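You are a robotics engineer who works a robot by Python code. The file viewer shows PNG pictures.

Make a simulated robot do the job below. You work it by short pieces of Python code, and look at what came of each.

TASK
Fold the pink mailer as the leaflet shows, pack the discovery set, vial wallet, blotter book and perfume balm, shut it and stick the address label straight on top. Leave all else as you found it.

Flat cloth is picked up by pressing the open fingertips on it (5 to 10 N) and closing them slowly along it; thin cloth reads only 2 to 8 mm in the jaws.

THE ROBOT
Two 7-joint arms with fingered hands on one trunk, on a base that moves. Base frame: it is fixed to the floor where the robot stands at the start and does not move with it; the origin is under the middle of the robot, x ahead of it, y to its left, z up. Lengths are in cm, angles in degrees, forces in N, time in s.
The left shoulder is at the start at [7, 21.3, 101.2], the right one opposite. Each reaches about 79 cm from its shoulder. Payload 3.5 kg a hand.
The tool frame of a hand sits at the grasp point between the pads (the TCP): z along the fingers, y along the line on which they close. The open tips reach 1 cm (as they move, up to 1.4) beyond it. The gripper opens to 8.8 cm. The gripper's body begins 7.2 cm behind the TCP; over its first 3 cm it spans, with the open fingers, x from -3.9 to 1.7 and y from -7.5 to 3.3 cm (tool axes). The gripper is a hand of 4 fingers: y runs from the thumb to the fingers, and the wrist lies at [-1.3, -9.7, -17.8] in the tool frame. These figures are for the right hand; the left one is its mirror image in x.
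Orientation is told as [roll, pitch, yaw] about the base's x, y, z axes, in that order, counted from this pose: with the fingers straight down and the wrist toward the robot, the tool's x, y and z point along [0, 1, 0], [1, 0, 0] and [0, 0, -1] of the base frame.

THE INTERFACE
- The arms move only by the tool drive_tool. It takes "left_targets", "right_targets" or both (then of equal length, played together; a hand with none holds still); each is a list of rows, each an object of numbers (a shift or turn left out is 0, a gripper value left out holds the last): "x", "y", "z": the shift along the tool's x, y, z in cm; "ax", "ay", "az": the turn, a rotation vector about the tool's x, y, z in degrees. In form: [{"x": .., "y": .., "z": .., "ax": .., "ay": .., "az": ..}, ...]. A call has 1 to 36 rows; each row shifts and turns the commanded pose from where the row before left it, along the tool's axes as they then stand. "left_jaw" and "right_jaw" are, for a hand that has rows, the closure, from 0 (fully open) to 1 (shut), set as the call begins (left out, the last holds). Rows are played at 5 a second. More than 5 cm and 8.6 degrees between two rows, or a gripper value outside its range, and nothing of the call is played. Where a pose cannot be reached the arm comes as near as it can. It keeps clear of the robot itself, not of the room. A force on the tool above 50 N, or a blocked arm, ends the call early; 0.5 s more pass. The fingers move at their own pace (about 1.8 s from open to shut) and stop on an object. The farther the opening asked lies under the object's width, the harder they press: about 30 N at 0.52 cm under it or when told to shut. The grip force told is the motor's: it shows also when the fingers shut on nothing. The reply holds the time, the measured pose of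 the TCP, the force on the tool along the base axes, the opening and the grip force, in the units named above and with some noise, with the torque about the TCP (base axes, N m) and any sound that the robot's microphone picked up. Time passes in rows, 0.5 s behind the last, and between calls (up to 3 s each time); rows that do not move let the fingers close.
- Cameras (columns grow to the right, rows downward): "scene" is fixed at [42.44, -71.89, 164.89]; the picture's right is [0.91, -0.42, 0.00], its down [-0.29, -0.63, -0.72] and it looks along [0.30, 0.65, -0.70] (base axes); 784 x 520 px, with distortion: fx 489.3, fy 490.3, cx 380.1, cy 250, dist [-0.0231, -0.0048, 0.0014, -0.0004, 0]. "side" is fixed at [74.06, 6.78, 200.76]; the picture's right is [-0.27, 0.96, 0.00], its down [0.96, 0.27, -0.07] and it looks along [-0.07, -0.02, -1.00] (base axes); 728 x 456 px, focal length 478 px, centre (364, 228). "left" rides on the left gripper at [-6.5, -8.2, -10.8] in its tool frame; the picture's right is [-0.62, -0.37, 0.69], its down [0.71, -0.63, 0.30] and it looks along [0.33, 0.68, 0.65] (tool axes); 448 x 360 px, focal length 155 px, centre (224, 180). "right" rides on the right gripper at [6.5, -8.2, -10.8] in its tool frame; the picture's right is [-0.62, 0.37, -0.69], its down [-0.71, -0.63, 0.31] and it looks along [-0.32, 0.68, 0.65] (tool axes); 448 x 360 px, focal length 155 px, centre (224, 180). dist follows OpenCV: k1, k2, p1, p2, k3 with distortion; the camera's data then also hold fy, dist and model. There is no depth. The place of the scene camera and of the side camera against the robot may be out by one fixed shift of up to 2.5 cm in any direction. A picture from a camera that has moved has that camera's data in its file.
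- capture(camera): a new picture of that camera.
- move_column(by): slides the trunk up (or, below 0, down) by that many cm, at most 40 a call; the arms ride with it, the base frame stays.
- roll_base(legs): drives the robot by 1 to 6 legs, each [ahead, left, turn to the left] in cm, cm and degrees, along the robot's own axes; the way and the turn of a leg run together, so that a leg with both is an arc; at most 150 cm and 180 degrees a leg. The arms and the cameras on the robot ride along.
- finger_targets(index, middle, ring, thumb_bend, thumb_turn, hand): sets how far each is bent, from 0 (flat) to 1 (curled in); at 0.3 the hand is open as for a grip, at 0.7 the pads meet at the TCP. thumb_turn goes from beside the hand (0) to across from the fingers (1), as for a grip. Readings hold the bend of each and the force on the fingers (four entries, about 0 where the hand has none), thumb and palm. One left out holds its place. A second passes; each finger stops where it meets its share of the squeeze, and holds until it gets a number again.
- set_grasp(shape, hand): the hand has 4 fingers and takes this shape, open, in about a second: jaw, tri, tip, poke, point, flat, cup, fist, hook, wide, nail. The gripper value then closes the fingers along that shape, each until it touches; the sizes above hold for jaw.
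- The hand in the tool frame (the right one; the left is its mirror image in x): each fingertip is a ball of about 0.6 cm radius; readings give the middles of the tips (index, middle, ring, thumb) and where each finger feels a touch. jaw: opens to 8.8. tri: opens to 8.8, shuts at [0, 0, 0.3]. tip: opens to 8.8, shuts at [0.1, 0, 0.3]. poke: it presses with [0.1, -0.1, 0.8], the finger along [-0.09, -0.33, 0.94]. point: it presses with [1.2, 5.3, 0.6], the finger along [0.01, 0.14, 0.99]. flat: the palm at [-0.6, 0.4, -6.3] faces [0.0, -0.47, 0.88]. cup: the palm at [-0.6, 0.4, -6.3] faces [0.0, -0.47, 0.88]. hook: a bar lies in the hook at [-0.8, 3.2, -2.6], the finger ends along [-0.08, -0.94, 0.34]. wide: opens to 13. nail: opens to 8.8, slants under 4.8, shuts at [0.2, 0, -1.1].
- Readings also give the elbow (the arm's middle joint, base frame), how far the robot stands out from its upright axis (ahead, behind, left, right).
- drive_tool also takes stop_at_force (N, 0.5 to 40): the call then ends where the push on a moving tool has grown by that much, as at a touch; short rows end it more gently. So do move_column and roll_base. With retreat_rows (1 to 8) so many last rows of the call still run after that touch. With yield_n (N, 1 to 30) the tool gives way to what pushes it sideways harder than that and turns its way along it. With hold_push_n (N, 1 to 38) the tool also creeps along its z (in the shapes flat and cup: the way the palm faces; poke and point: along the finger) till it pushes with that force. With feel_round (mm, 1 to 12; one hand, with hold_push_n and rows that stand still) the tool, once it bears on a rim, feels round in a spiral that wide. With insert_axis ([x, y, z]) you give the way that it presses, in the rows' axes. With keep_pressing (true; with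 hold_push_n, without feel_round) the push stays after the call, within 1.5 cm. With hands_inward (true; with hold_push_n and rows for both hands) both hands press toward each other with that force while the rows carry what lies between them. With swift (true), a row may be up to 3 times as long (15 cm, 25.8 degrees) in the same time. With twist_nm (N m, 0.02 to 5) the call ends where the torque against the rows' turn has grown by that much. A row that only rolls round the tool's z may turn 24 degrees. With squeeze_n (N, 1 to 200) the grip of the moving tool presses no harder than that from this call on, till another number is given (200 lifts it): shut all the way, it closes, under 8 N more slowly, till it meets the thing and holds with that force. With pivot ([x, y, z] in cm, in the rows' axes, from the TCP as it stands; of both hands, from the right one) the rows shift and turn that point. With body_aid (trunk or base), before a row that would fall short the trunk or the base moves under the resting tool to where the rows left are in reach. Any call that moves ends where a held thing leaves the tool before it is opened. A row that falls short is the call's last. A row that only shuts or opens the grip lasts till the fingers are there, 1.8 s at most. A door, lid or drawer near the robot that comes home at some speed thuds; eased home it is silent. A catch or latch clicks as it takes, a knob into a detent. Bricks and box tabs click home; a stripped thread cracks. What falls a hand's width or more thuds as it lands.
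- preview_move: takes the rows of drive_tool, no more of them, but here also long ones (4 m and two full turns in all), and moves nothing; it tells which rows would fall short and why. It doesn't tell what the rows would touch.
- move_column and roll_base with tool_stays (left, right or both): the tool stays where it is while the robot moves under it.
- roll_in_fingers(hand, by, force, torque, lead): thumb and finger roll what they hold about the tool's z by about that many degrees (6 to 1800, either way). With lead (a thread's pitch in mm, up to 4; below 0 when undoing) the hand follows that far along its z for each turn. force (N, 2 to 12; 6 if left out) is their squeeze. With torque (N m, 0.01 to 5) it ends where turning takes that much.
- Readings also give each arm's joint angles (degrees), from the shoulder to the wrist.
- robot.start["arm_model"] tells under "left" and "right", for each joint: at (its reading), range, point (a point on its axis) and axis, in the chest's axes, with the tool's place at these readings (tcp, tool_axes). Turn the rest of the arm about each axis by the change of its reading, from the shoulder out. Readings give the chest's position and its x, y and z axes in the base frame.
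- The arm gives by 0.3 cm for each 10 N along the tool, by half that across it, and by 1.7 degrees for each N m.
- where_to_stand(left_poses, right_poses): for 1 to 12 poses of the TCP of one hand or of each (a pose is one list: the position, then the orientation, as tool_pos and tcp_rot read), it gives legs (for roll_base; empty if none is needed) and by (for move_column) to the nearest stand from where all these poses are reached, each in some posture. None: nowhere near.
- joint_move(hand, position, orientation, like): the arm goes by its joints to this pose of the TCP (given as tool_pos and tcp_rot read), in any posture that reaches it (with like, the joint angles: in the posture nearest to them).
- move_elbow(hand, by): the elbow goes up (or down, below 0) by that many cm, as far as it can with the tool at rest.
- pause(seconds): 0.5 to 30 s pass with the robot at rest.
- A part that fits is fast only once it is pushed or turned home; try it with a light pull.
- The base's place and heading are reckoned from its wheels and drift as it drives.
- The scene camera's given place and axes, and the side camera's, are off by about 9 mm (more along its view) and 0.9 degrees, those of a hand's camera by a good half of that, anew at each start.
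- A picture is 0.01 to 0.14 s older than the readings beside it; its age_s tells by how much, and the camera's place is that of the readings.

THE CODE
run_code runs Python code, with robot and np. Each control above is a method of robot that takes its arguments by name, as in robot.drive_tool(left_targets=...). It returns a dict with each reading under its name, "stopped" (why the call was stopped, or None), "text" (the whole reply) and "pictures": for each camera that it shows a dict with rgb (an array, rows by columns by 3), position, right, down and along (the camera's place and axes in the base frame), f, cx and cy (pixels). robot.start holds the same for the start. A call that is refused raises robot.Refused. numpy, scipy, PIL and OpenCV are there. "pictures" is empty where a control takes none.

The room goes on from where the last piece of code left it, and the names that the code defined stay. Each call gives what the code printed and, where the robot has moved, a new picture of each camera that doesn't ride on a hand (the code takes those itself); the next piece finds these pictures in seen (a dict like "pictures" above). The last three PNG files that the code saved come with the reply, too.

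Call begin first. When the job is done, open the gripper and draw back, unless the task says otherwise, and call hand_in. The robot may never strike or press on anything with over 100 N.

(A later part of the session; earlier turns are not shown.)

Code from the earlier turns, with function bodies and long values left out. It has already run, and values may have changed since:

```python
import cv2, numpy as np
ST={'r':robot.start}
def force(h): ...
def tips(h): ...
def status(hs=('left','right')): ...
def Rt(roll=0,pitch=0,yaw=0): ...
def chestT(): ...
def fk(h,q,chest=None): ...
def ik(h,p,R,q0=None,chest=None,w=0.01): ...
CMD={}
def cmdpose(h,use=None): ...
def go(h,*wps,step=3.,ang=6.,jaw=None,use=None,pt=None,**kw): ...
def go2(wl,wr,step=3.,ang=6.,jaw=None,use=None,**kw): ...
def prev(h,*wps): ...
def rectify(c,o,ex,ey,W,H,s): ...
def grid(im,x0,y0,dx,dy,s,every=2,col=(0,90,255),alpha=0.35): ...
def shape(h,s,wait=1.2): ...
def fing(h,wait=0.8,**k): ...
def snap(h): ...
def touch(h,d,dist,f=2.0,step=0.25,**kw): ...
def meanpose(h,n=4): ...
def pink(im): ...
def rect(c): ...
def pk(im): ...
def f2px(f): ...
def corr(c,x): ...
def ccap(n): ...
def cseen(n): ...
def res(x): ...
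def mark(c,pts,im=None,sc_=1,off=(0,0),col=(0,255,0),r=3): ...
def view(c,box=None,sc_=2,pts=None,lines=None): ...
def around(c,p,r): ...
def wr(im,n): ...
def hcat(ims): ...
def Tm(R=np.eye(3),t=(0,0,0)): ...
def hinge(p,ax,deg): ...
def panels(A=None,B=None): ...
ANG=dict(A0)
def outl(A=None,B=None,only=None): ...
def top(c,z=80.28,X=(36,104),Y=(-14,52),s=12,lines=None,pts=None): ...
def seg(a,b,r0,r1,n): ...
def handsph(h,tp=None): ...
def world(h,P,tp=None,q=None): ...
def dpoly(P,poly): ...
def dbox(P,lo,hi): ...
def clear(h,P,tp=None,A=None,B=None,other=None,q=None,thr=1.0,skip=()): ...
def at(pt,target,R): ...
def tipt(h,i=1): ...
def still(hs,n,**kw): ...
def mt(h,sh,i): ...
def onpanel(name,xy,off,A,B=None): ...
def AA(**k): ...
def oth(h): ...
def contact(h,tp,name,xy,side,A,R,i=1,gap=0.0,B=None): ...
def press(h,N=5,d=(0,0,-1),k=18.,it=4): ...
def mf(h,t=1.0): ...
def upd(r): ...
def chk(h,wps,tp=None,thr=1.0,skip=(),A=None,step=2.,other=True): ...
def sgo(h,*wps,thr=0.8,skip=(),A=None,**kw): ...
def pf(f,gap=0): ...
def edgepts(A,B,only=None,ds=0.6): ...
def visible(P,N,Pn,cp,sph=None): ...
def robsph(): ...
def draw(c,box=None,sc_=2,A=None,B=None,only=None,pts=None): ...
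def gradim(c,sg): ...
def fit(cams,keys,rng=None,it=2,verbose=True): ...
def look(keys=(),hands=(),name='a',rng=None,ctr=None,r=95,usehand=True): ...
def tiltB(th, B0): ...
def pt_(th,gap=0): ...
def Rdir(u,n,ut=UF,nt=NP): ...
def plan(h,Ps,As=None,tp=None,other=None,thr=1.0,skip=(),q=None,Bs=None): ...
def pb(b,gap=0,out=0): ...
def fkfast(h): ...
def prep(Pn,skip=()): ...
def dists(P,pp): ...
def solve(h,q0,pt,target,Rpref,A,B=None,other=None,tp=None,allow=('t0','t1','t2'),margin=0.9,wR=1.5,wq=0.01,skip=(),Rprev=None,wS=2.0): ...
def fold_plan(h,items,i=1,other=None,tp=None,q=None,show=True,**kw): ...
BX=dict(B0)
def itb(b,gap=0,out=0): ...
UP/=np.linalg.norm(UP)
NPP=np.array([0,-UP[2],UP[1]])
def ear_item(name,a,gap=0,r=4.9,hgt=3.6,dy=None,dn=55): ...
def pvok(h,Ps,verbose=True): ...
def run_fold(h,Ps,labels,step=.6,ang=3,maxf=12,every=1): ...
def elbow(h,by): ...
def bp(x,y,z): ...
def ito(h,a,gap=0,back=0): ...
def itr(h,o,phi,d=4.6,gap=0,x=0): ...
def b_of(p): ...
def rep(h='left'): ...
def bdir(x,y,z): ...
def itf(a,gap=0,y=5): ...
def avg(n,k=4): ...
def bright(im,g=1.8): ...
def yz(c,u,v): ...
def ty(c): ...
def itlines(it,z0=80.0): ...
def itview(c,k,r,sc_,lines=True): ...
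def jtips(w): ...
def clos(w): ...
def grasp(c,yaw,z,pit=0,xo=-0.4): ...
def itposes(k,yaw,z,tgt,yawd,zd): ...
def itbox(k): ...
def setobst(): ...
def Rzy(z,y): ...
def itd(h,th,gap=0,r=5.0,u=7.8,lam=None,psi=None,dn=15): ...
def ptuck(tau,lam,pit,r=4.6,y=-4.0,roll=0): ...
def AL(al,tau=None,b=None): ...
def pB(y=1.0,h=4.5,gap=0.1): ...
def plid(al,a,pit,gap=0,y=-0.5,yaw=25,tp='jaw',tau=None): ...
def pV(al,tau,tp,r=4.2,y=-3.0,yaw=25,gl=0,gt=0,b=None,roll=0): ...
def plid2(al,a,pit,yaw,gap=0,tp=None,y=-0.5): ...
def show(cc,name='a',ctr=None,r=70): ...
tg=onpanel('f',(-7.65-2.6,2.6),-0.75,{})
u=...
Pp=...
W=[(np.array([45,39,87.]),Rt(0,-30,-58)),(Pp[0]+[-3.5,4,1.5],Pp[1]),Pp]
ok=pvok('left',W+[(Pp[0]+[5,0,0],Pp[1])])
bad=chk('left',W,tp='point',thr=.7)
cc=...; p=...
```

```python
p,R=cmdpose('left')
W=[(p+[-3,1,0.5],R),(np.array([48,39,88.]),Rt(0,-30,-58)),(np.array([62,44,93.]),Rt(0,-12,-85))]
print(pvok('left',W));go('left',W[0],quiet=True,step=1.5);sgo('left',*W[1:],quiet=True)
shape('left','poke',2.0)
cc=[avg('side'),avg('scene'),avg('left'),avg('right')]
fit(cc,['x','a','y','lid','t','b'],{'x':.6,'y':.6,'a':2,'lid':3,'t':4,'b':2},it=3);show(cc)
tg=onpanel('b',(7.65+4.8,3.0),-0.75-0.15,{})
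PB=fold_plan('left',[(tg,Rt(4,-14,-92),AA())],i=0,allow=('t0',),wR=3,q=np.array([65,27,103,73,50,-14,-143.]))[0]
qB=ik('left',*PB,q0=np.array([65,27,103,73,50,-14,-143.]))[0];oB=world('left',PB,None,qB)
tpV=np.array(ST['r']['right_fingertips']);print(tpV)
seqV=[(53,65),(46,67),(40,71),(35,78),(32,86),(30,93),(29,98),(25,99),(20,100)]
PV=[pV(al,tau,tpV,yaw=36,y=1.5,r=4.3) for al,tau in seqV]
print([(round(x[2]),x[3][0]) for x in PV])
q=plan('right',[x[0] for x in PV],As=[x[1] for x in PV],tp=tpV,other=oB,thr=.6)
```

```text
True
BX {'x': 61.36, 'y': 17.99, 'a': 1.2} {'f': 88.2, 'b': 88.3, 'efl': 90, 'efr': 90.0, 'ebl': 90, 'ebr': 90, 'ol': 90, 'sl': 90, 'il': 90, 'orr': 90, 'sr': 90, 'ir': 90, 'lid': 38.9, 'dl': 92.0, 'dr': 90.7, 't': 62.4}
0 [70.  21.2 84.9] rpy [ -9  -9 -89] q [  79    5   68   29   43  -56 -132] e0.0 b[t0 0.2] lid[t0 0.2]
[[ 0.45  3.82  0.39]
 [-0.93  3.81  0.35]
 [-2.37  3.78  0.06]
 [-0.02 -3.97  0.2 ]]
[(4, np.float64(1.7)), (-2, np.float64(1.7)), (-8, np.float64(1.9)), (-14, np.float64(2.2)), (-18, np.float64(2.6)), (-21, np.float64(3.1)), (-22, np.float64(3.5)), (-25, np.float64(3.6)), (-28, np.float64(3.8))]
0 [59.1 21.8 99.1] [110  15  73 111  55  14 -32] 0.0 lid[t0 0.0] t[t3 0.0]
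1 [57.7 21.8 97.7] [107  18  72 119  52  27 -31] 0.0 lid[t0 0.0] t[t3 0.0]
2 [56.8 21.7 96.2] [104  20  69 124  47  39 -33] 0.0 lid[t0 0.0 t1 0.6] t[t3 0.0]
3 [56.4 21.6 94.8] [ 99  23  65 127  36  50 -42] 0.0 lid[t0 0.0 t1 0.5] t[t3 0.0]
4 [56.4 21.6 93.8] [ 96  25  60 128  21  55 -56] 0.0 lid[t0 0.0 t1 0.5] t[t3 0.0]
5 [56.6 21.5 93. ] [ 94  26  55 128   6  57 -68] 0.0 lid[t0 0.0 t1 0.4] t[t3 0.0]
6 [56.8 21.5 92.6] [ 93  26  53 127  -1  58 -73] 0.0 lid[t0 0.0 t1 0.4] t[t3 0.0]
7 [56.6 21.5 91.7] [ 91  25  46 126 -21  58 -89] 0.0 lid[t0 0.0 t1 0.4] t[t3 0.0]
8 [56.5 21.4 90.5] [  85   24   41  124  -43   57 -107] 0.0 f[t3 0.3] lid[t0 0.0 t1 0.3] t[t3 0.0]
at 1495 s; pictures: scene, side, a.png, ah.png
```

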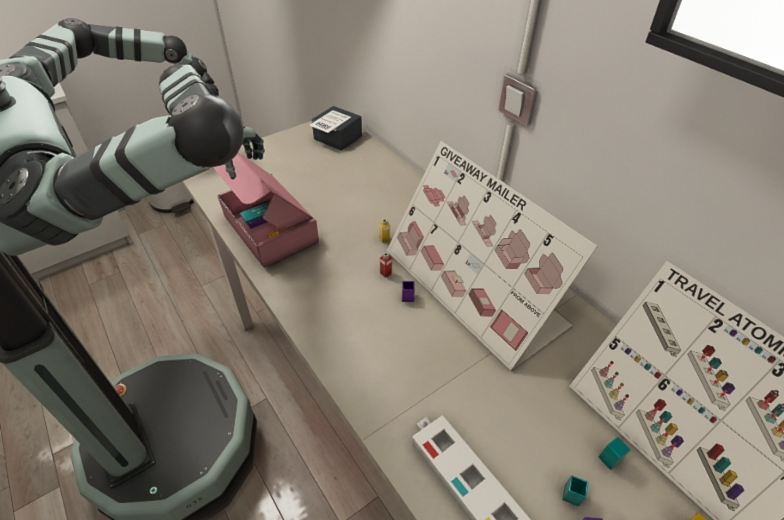

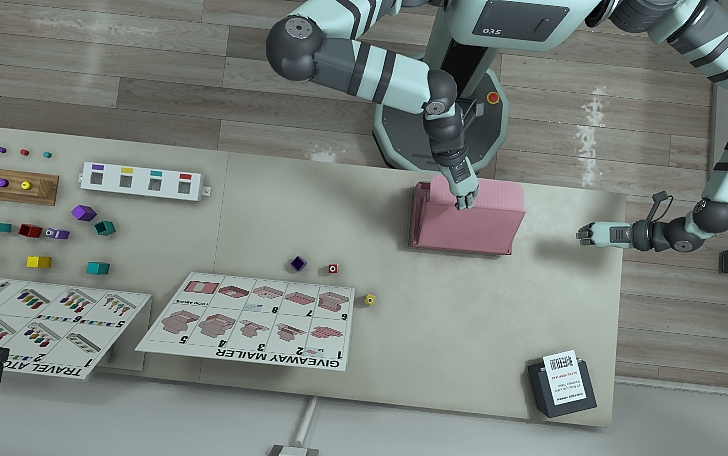

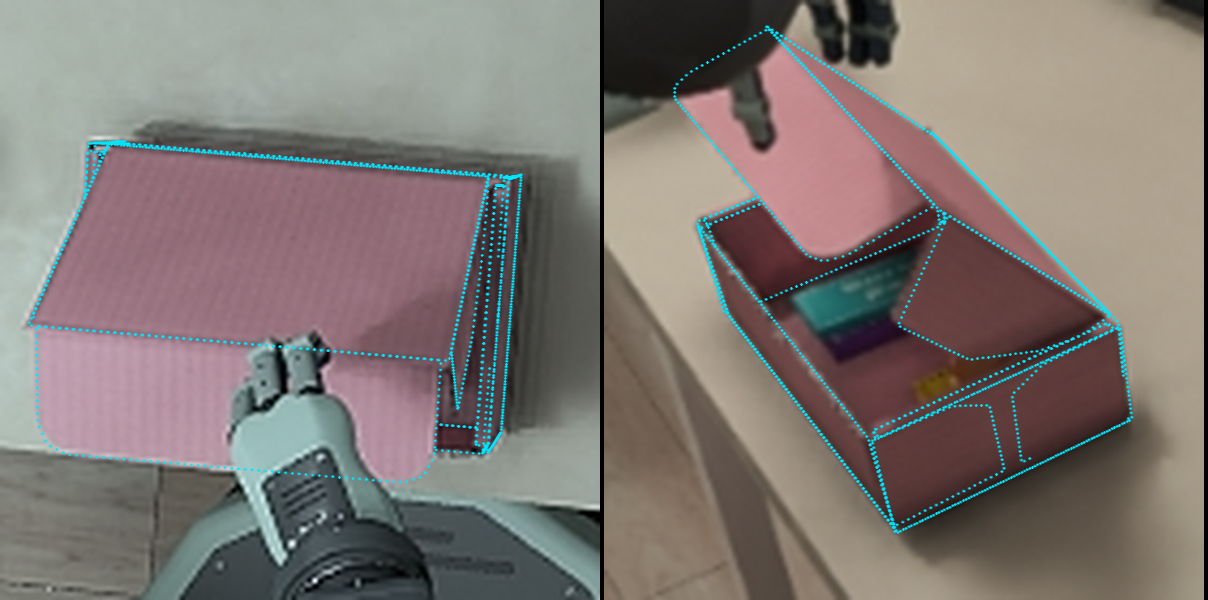

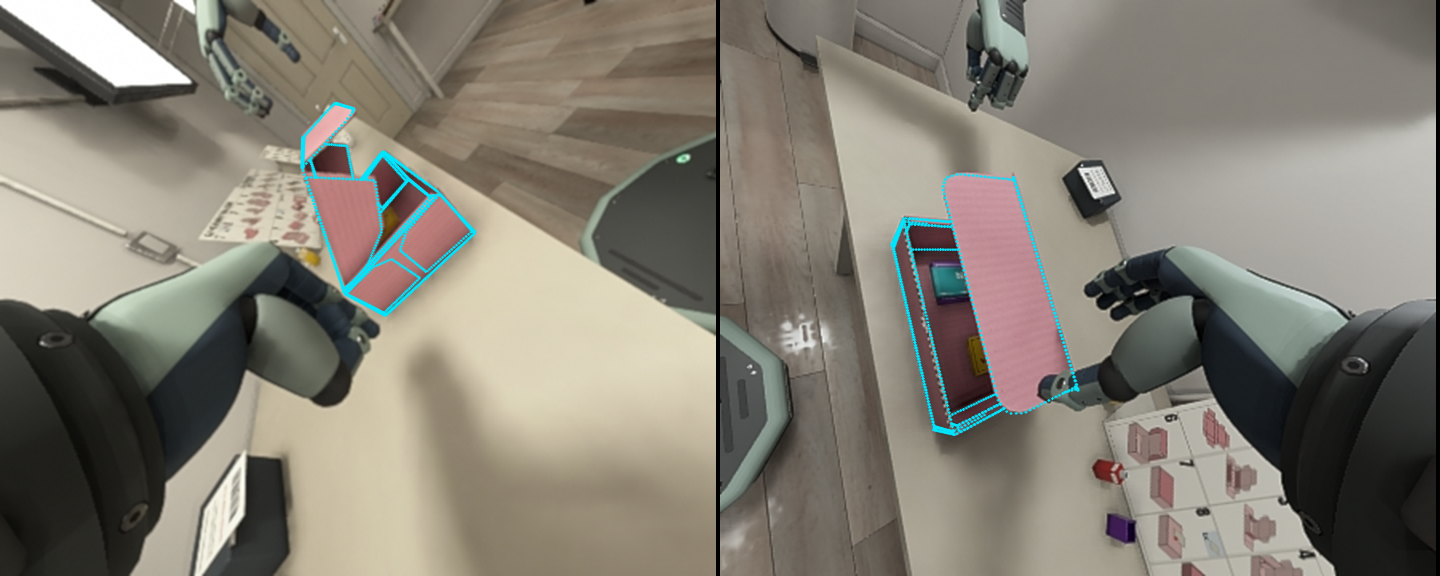

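```python
r=upd(robot.roll_base(legs=[[2.5,0,0]]));r=upd(robot.move_column(by=-0.5));CMD.clear()
cc=[avg('side'),avg('scene'),avg('left'),avg('right')]
B1=dict(BX);fit(cc[2:],['x','y'],{'x':.6,'y':.6},it=2)
for k in 'xy': BX[k]=(BX[k]+B1[k])/2
tg=onpanel('b',(7.65+4.8,2.5),-0.75-0.15,{})
PB=fold_plan('left',[(tg,Rt(-2,-12,-90),AA())],i=0,allow=('t0',),wR=5,q=np.array([65,27,103,73,50,-14,-143.]))[0]
W=[(np.array([71.5,36,90.]),PB[1]),(PB[0]+[2,0,2],PB[1]),(PB[0]+[0.6,0,0],PB[1])]
ok=pvok('left',W+[PB]);print(ok)
if ok:
    sgo('left',*W,thr=.5,step=2)
    go('left',PB,step=.2)
cc=[avg('side'),avg('scene'),avg('left'),avg('right')]
fit(cc,['x','a','y','lid','t','b'],{'x':.5,'y':.5,'a':1.5,'lid':3,'t':4,'b':2},it=2);show(cc)
print(b_of(tips('left')[0]))
```

```text
BX {'x': 61.08, 'y': 17.91, 'a': 1.2} {'f': 88.2, 'b': 88.3, 'efl': 90, 'efr': 90.0, 'ebl': 90, 'ebr': 90, 'ol': 90, 'sl': 90, 'il': 90, 'orr': 90, 'sr': 90, 'ir': 90, 'lid': 38.9, 'dl': 92.0, 'dr': 90.7, 't': 62.4}
0 [69.9 20.6 84.9] rpy [ -9 -10 -90] q [  76   12   86   40   57  -41 -143] e0.0 b[t0 0.2] lid[t0 0.2]
True
left p [70.6  20.59 85.  ] rpy [ -9.6 -10.1 -90.3] F [ 0.4  0.1 -0.4] open 0.0 g 0.2 ff [0.0, 0.0, 0.0, 0.1, 0.1, 0.1] q [  81   15   71   50   38  -47 -125]
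left p [69.83 20.55 85.04] rpy [ -9.6 -10.  -90.3] F [-0.9 -0.7  1. ] open 0.0 g 0.1 ff [0.1, 0.0, 0.0, 0.1, 0.0, 0.1] q [  81   16   72   53   38  -45 -125]
BX {'x': 61.24, 'y': 17.97, 'a': 1.15} {'f': 88.2, 'b': 88.3, 'efl': 90, 'efr': 90.0, 'ebl': 90, 'ebr': 90, 'ol': 90, 'sl': 90, 'il': 90, 'orr': 90, 'sr': 90, 'ir': 90, 'lid': 38.9, 'dl': 92.0, 'dr': 90.7, 't': 62.3}
[8.35 2.22 4.7 ]
at 1502 s; pictures: scene, side, a.png, ah.png
```

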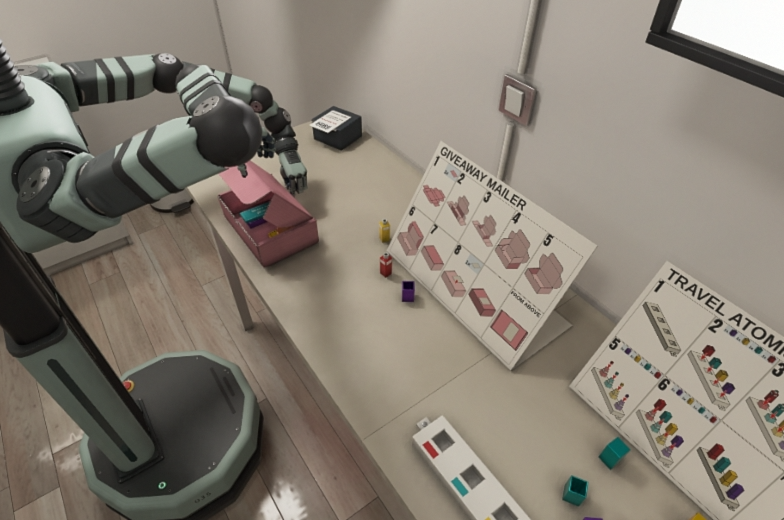

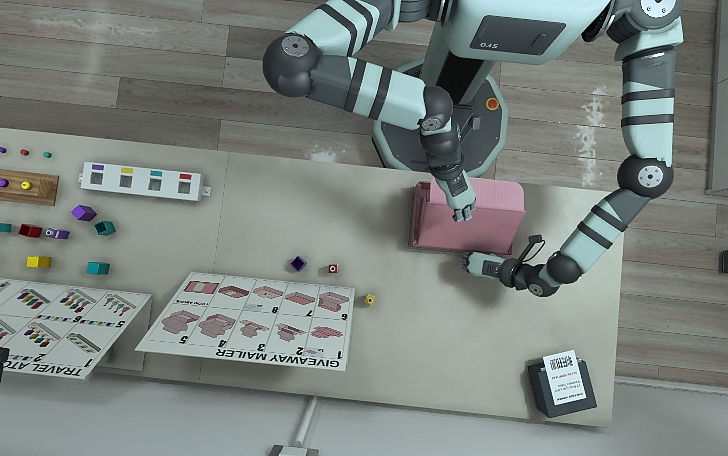

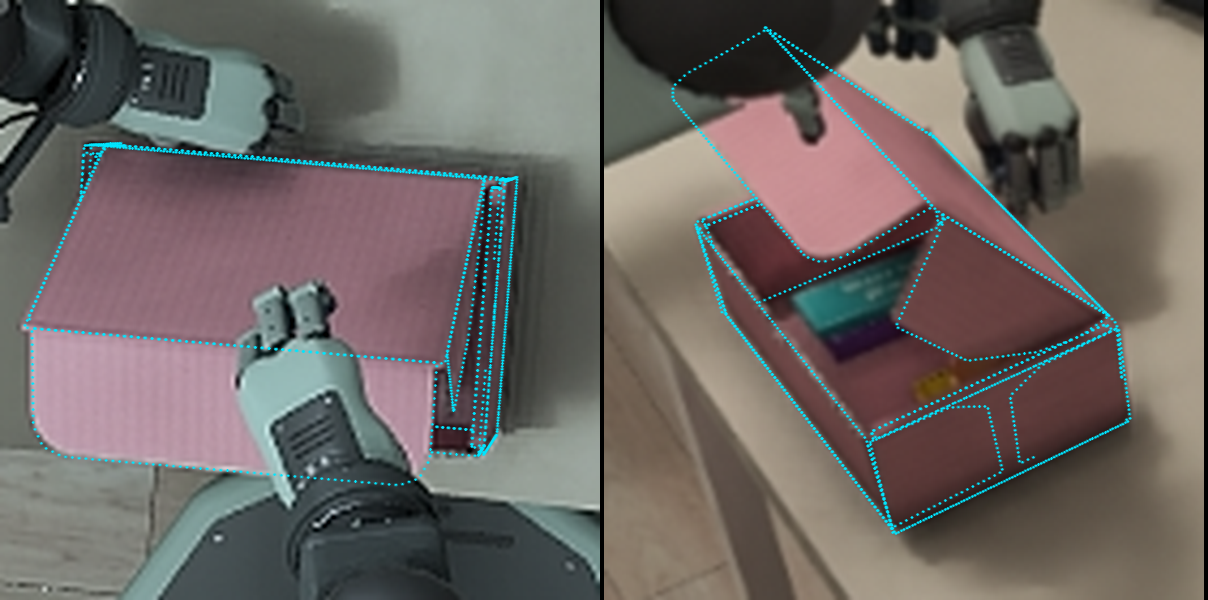

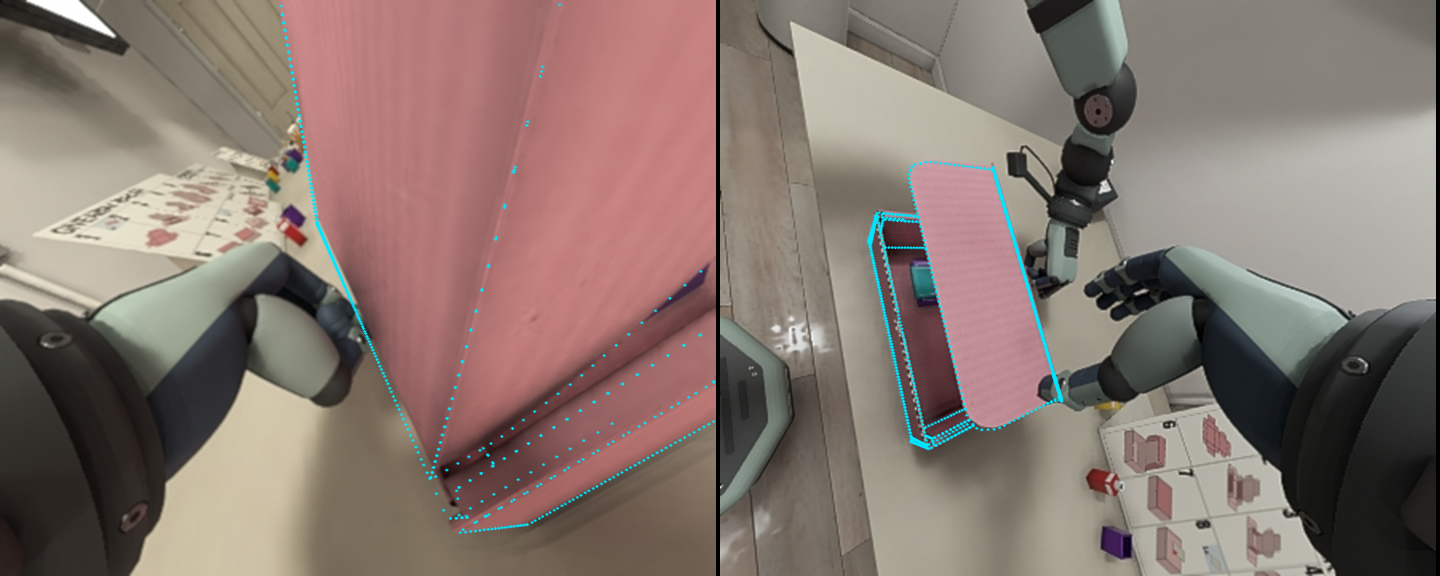

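```python
YV=38
def mkV(al,tau,**k): return pV(al,tau,tpV,yaw=YV,y=1.8,r=4.3,**k)
tpV=np.array(ST['r']['right_fingertips'])
seqV=[(53,64),(46,66),(40,71),(35,78),(32,86)]
PV=[mkV(*s) for s in seqV];P0=PV[0][0]
W=[(P0[0]+[0,0,5],P0[1]),(P0[0]+[0,0,0.8],P0[1])]
allP=[x[0] for x in PV]+[mkV(*s)[0] for s in[(29,98),(22,99)]]
ok=pvok('right',W+allP);print(ok)
if ok:
    sgo('right',W[0],quiet=True);sgo('right',W[1],thr=.3,step=1,quiet=True)
    ok=run_fold('right',[x[0] for x in PV],seqV,maxf=9,step=.4,ang=2)
    ANG.update(lid=180-32-ANG['b'],t=86)
    cc=[avg('side'),avg('scene'),avg('left'),avg('right')]
    fit(cc,['x','a','y','lid','t','b'],{'x':.7,'y':.5,'a':2.5,'lid':5,'t':9,'b':3},it=3);show(cc)
    status()
```

```text
True
(53, 64) [-0.4  0.2 -0. ] [0.1, 0.1, 0.1, 0.1, 0.4, 0.0] other 0.7
(46, 66) [-0.9  0.   0.8] [0.1, 0.0, 0.1, 0.0, 1.0, 0.0] other 1.3
(40, 71) [-1.  -0.3  0.7] [0.0, 0.0, 0.1, 0.0, 1.3, 0.0] other 1.0
(35, 78) [-1.5 -0.5  0.8] [0.1, 0.0, 0.0, 0.0, 2.1, 0.0] other 0.6
(32, 86) [-1.4  0.4  1.1] [0.0, 0.1, 0.0, 0.0, 2.4, 0.0] other 0.9
BX {'x': 61.47, 'y': 18.0, 'a': 0.65} {'f': 88.2, 'b': 88.5, 'efl': 90, 'efr': 90.0, 'ebl': 90, 'ebr': 90, 'ol': 90, 'sl': 90, 'il': 90, 'orr': 90, 'sr': 90, 'ir': 90, 'lid': 61.7, 'dl': 92.0, 'dr': 90.7, 't': 77.3}
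left p [69.96 20.56 85.06] rpy [ -9.5 -10.1 -90.3] F [ 0.8  0.1 -0.3] open 0.0 g 0.1 ff [0.9, 0.1, 0.0, 0.0, 0.1, 0.1] q [  81   17   72   53   38  -45 -125]
right p [55.95 22.04 93.67] rpy [  0.2 -19.4  39.3] F [-1.8  0.3  2.4] open 6.44 g 0.1 ff [0.0, 0.1, 0.0, 0.0, 2.4, 0.0] q [ 95  25  62 133  24  60 -55]
at 1515 s; pictures: scene, side, a.png, ah.png
```

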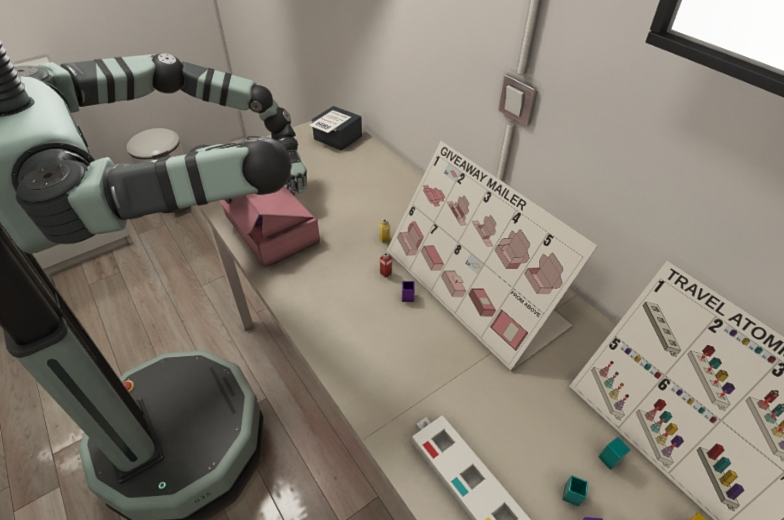

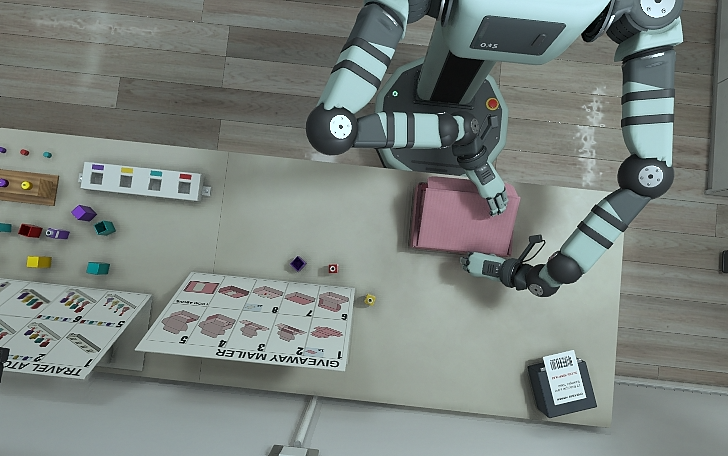

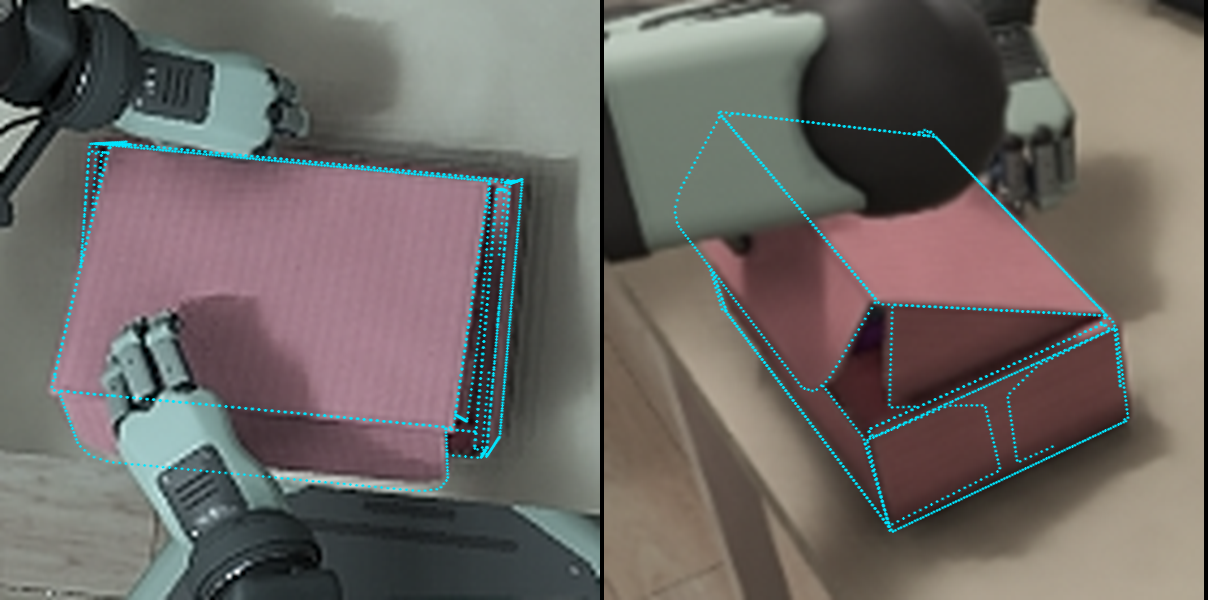

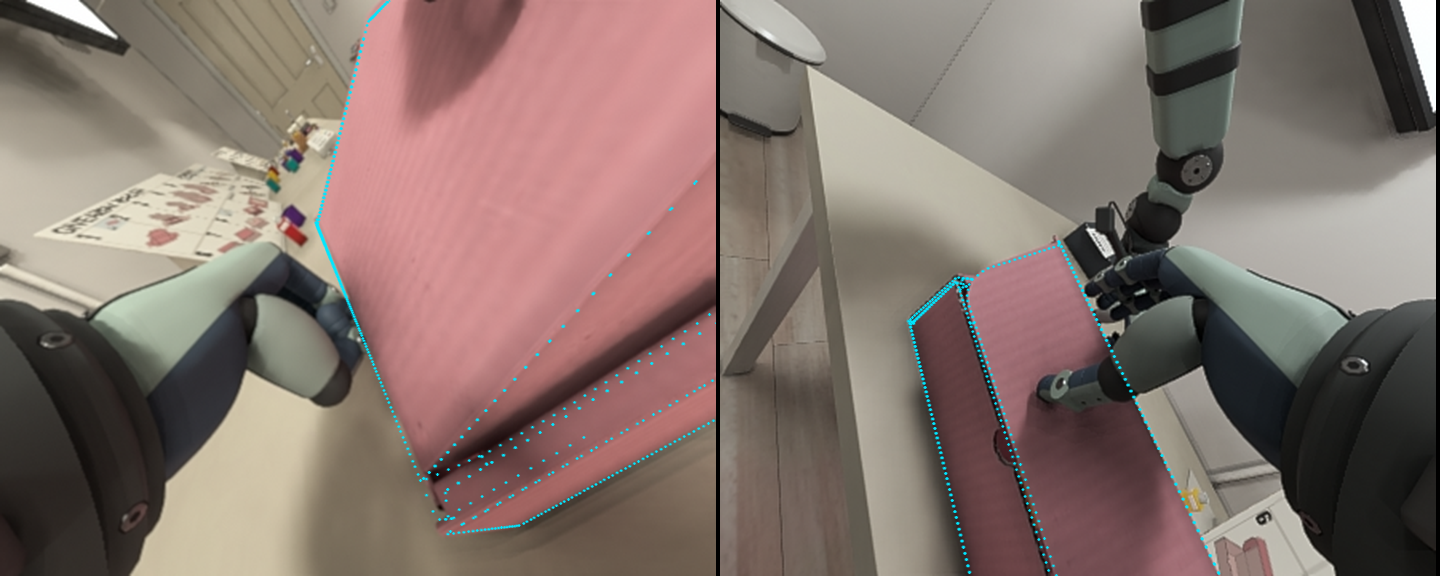

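```python
ANG['t']=82
fit([cc[0],cc[1],cc[3]],['t','lid','t'],{'t':5,'lid':2},it=2)
def state():
    al=180-ANG['b']-ANG['lid'];T=panels(ANG)['t'][1];th=(np.linalg.inv(T)@np.r_[tips('right')[3],1])[:3]
    tip=b_of(onpanel('t',(36.6,0),-0.14,{}));fw=b_of(onpanel('f',(-14.95,0),0.14,{}))
    Tl=panels(ANG)['lid'][1];ix=(np.linalg.inv(Tl)@np.r_[tips('right')[0],1])[:3]
    print('al %.1f tau %.1f thumb r %.2f off %.2f | index a %.1f off %.2f | tip x %.2f z %.2f wall x %.2f z %.2f'%(al,ANG['t'],th[0]-29.85,th[2],29.85-ix[0],ix[2],tip[0],tip[2],fw[0],fw[2]))
    return al,th[0]-29.85
al,rr=state()
def thumbmove(al1,tau1,rr):
    a=onpanel('t',(29.85+rr,1.8),-0.75,{});b=onpanel('t',(29.85+rr,1.8),-0.75,AL(al1,tau1));return b-a
d=thumbmove(30,92,rr);print(d)
p,R=cmdpose('right',True);go('right',p+d,step=.25,use=True,quiet=True);print(mf('right',.8),ST['r']['right_finger forces'],force('left'))
ANG.update(t=91)
cc=[avg('side'),avg('scene'),avg('left'),avg('right')]
fit(cc,['x','a','lid','t','b'],{'x':.4,'a':1.5,'lid':3,'t':6,'b':2},it=3);show(cc);al,rr=state()
```

```text
BX {'x': 61.47, 'y': 18.0, 'a': 0.65} {'f': 88.2, 'b': 88.5, 'efl': 90, 'efr': 90.0, 'ebl': 90, 'ebr': 90, 'ol': 90, 'sl': 90, 'il': 90, 'orr': 90, 'sr': 90, 'ir': 90, 'lid': 61.9, 'dl': 92.0, 'dr': 90.7, 't': 76.3}
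al 29.6 tau 76.3 thumb r 4.17 off -0.57 | index a 2.1 off -0.87 | tip x -9.80 z 9.86 wall x -7.74 z 7.30
[ 0.84  0.01 -0.72]
[-3.46  0.11  1.83] [0.0, 0.0, 0.0, 0.0, 3.8, 0.0] [ 1.27  0.29 -0.5 ]
BX {'x': 61.59, 'y': 18.0, 'a': 0.65} {'f': 88.2, 'b': 88.5, 'efl': 90, 'efr': 90.0, 'ebl': 90, 'ebr': 90, 'ol': 90, 'sl': 90, 'il': 90, 'orr': 90, 'sr': 90, 'ir': 90, 'lid': 62.1, 'dl': 92.0, 'dr': 90.7, 't': 92.4}
al 29.4 tau 92.4 thumb r 4.13 off -0.78 | index a 3.0 off -0.71 | tip x -8.28 z 8.69 wall x -7.74 z 7.30
at 1517 s; pictures: scene, side, a.png, ah.png
```

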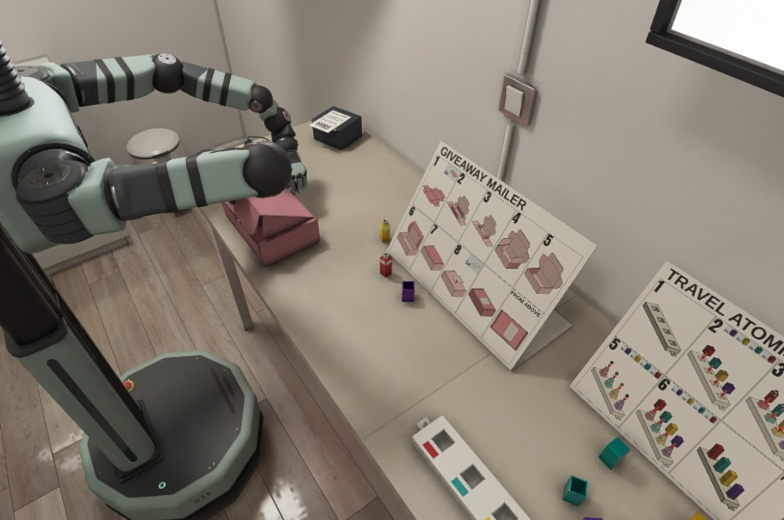

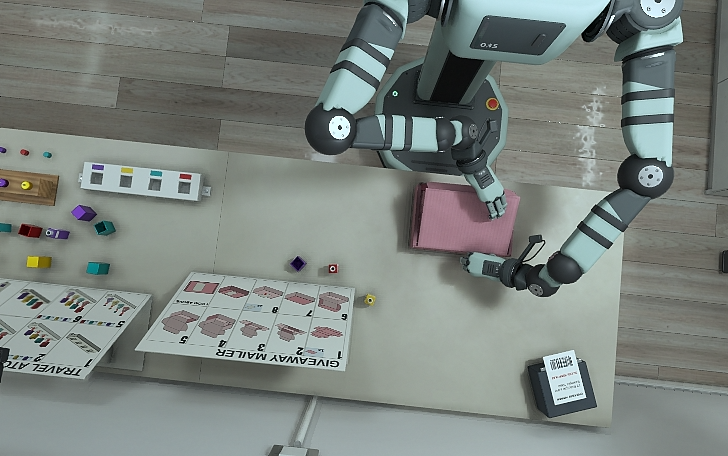

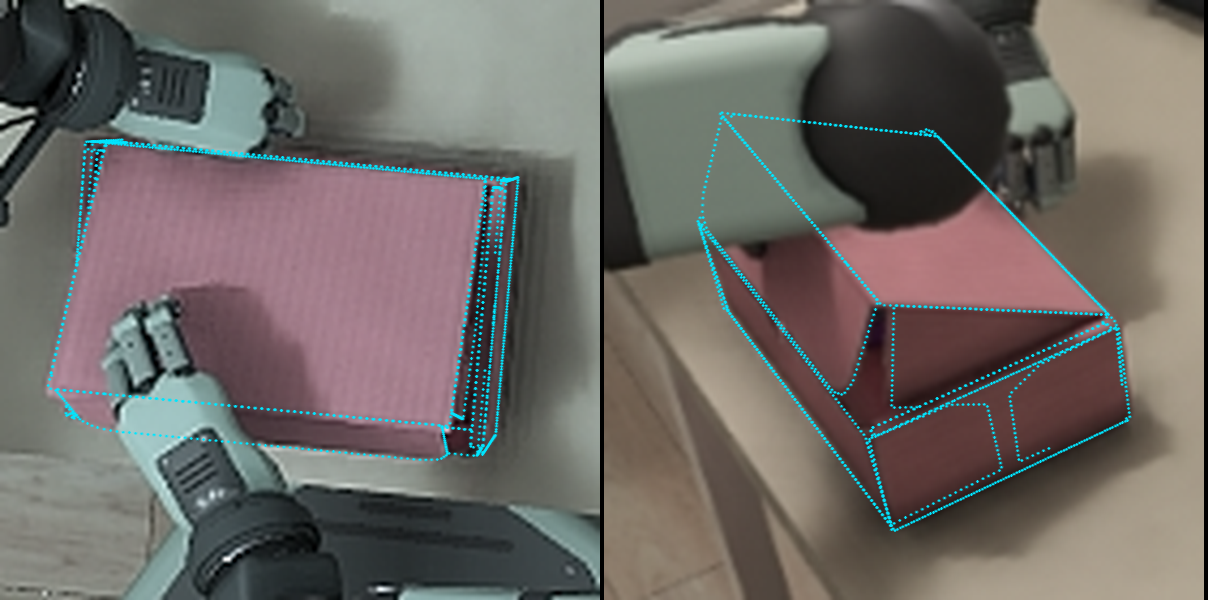

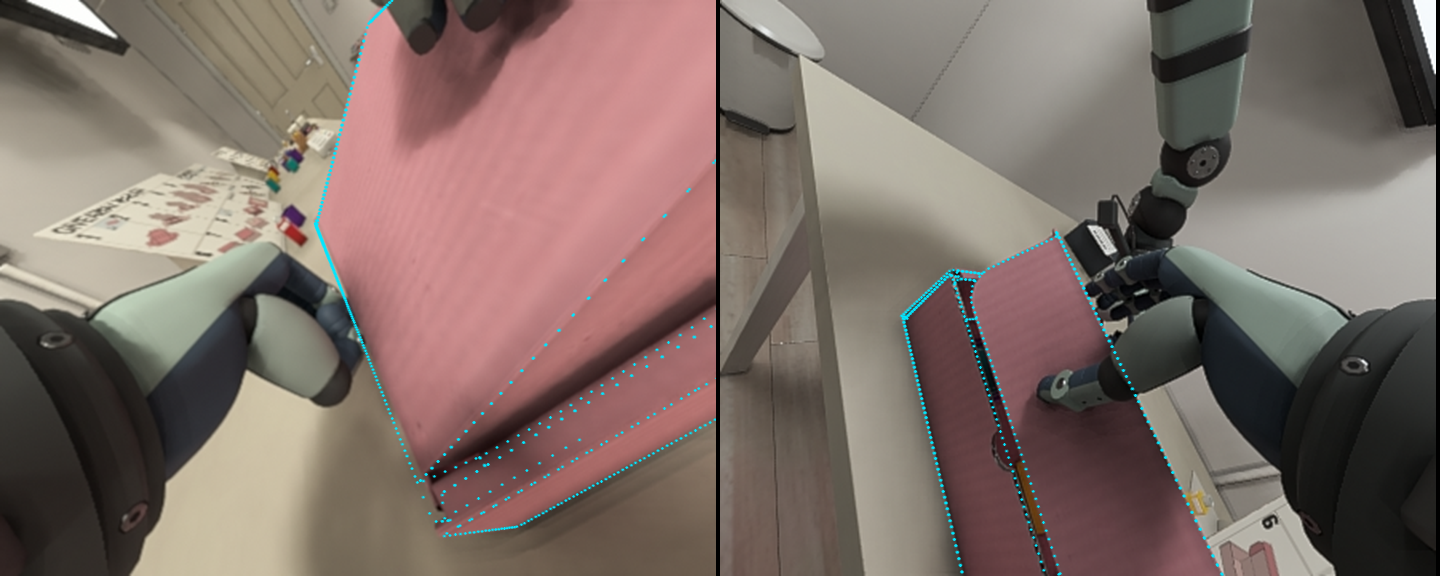

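```python
d=thumbmove(27.6,100,rr);print(d)
p,R=cmdpose('right',True);go('right',p+d,step=.2,use=True,quiet=True);print(mf('right',.8),ST['r']['right_finger forces'],force('left'))
ANG.update(t=99,lid=180-27.6-ANG['b'])
cc=[avg('side'),avg('scene'),avg('left'),avg('right')]
fit(cc,['x','a','lid','t','b'],{'x':.3,'a':1.2,'lid':3,'t':5,'b':2},it=3);al,rr=state()
wr(hcat([bright(np.ascontiguousarray(np.rot90(view(cc[0],around(cc[0],bp(-7,-7,88),28),10),2)),1.4),bright(view(cc[1],around(cc[1],bp(-7,-7,88),28),10),1.7)]),'a')
wr(hcat([bright(view(cc[3],(90,130,290,360),3.2),1.6),bright(draw(cc[3],(90,130,290,360),3.2),1.6)]),'b')
```

```text
[ 0.36  0.   -0.78]
[-3.73  0.46  1.7 ] [0.1, 0.0, 0.1, 0.1, 3.6, 0.1] [ 3.74 -0.65 -0.9 ]
BX {'x': 61.65, 'y': 18.0, 'a': 1.93} {'f': 88.2, 'b': 88.5, 'efl': 90, 'efr': 90.0, 'ebl': 90, 'ebr': 90, 'ol': 90, 'sl': 90, 'il': 90, 'orr': 90, 'sr': 90, 'ir': 90, 'lid': 63.9, 'dl': 92.0, 'dr': 90.7, 't': 96.8}
al 27.6 tau 96.8 thumb r 4.07 off -0.40 | index a 3.9 off -0.57 | tip x -7.84 z 7.97 wall x -7.74 z 7.30
at 1520 s; pictures: scene, side, a.png, b.png
```

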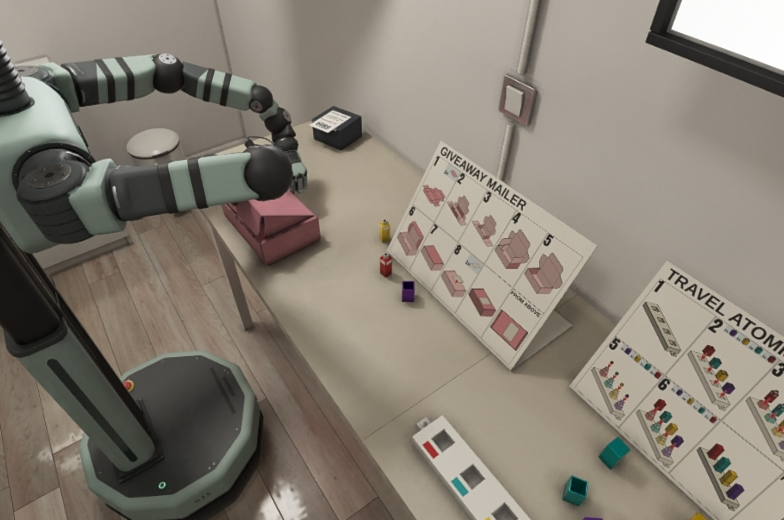

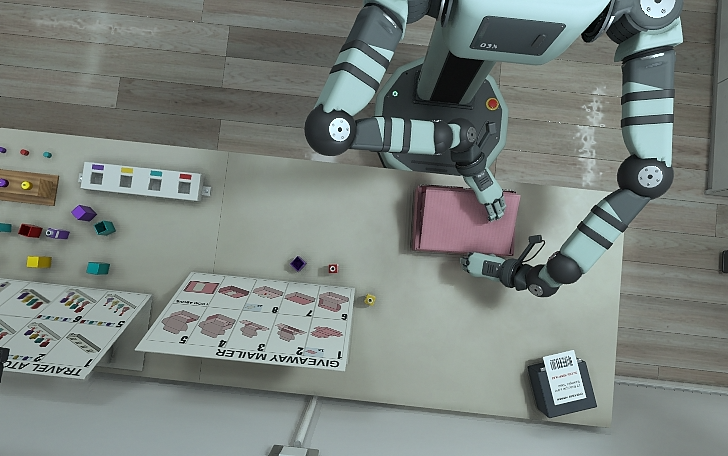

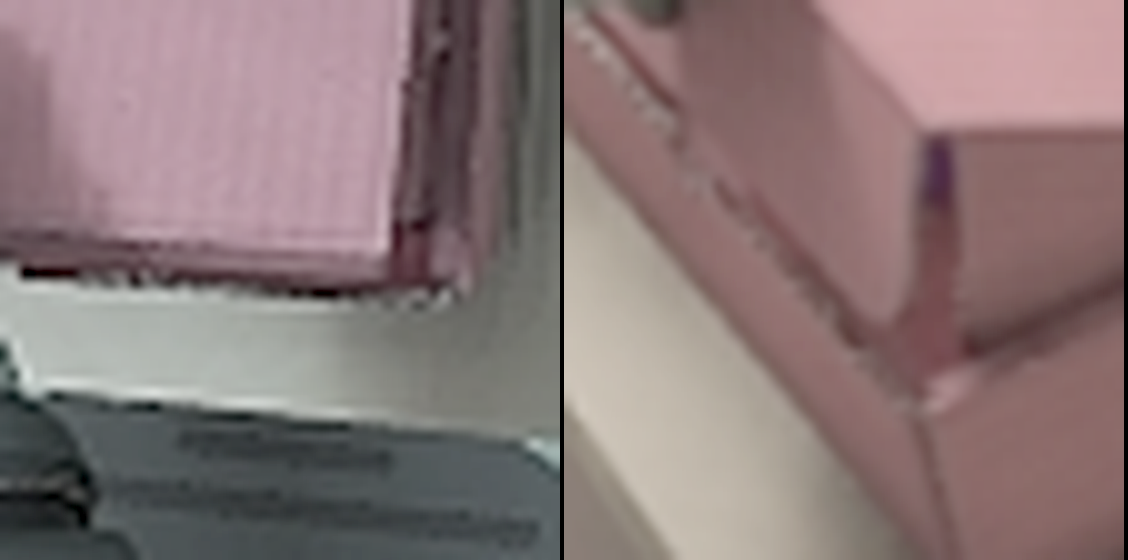

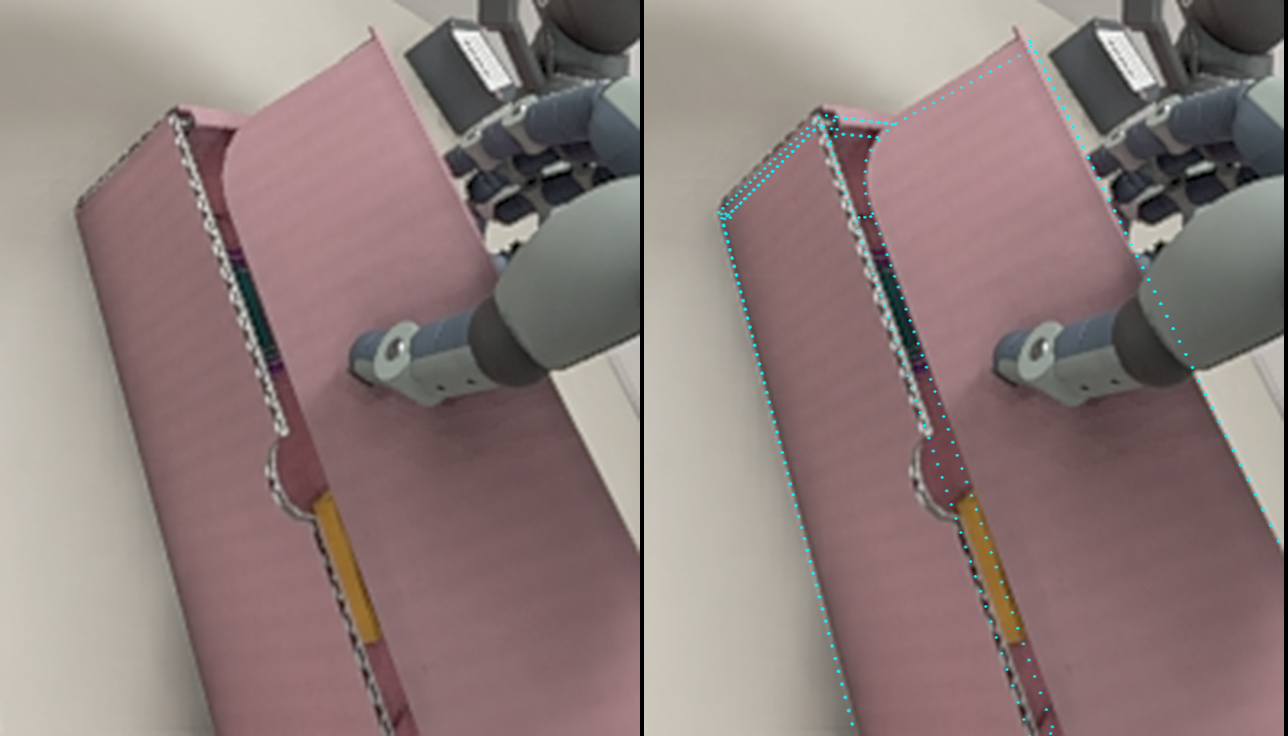

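```python
ANG['t']=100
for al1 in(25.5,23.5,21.5):
    d=thumbmove(al1,100,rr)+[0.03,0,0]
    p,R=cmdpose('right',True);go('right',p+d,step=.2,use=True,quiet=True);f=mf('right',.7);print(al1,d,f,ST['r']['right_finger forces'],force('left'))
    ANG['lid']=180-al1-ANG['b']
    if f[2]>5: break
cc=[avg('side'),avg('scene'),avg('left'),avg('right')]
fit(cc,['x','a','lid','t','b'],{'x':.3,'a':1.5,'lid':4,'t':4,'b':2},it=3);al,rr=state()
wr(hcat([bright(np.ascontiguousarray(np.rot90(view(cc[0],around(cc[0],bp(-7,-7,88),28),10),2)),1.4),bright(view(cc[1],around(cc[1],bp(-7,-7,88),28),10),1.7)]),'a')
wr(hcat([bright(view(cc[3],(90,130,290,360),3.2),1.6),bright(draw(cc[3],(90,130,290,360),3.2),1.6)]),'b')
```

```text
25.5 [-0.08 -0.   -0.56] [-3.44  0.73  1.41] [0.1, 0.0, 0.0, 0.0, 3.6, 0.1] [ 2.19  0.33 -1.  ]
23.5 [-0.05 -0.   -0.53] [-3.15  0.72  1.6 ] [0.7, 0.0, 0.1, 0.0, 3.1, 0.1] [ 3.47 -0.5  -2.4 ]
21.5 [-0.04 -0.   -0.54] [-2.94 -0.14  2.28] [1.8, 0.0, 0.0, 0.1, 2.4, 0.1] [ 3.34 -0.07 -0.8 ]
BX {'x': 61.59, 'y': 18.0, 'a': 2.93} {'f': 88.2, 'b': 88.6, 'efl': 90, 'efr': 90.0, 'ebl': 90, 'ebr': 90, 'ol': 90, 'sl': 90, 'il': 90, 'orr': 90, 'sr': 90, 'ir': 90, 'lid': 70.4, 'dl': 92.0, 'dr': 90.7, 't': 94.8}
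al 21.0 tau 94.8 thumb r 3.89 off -0.47 | index a 4.4 off -0.51 | tip x -8.05 z 6.24 wall x -7.74 z 7.30
at 1525 s; pictures: scene, side, a.png, b.png
```

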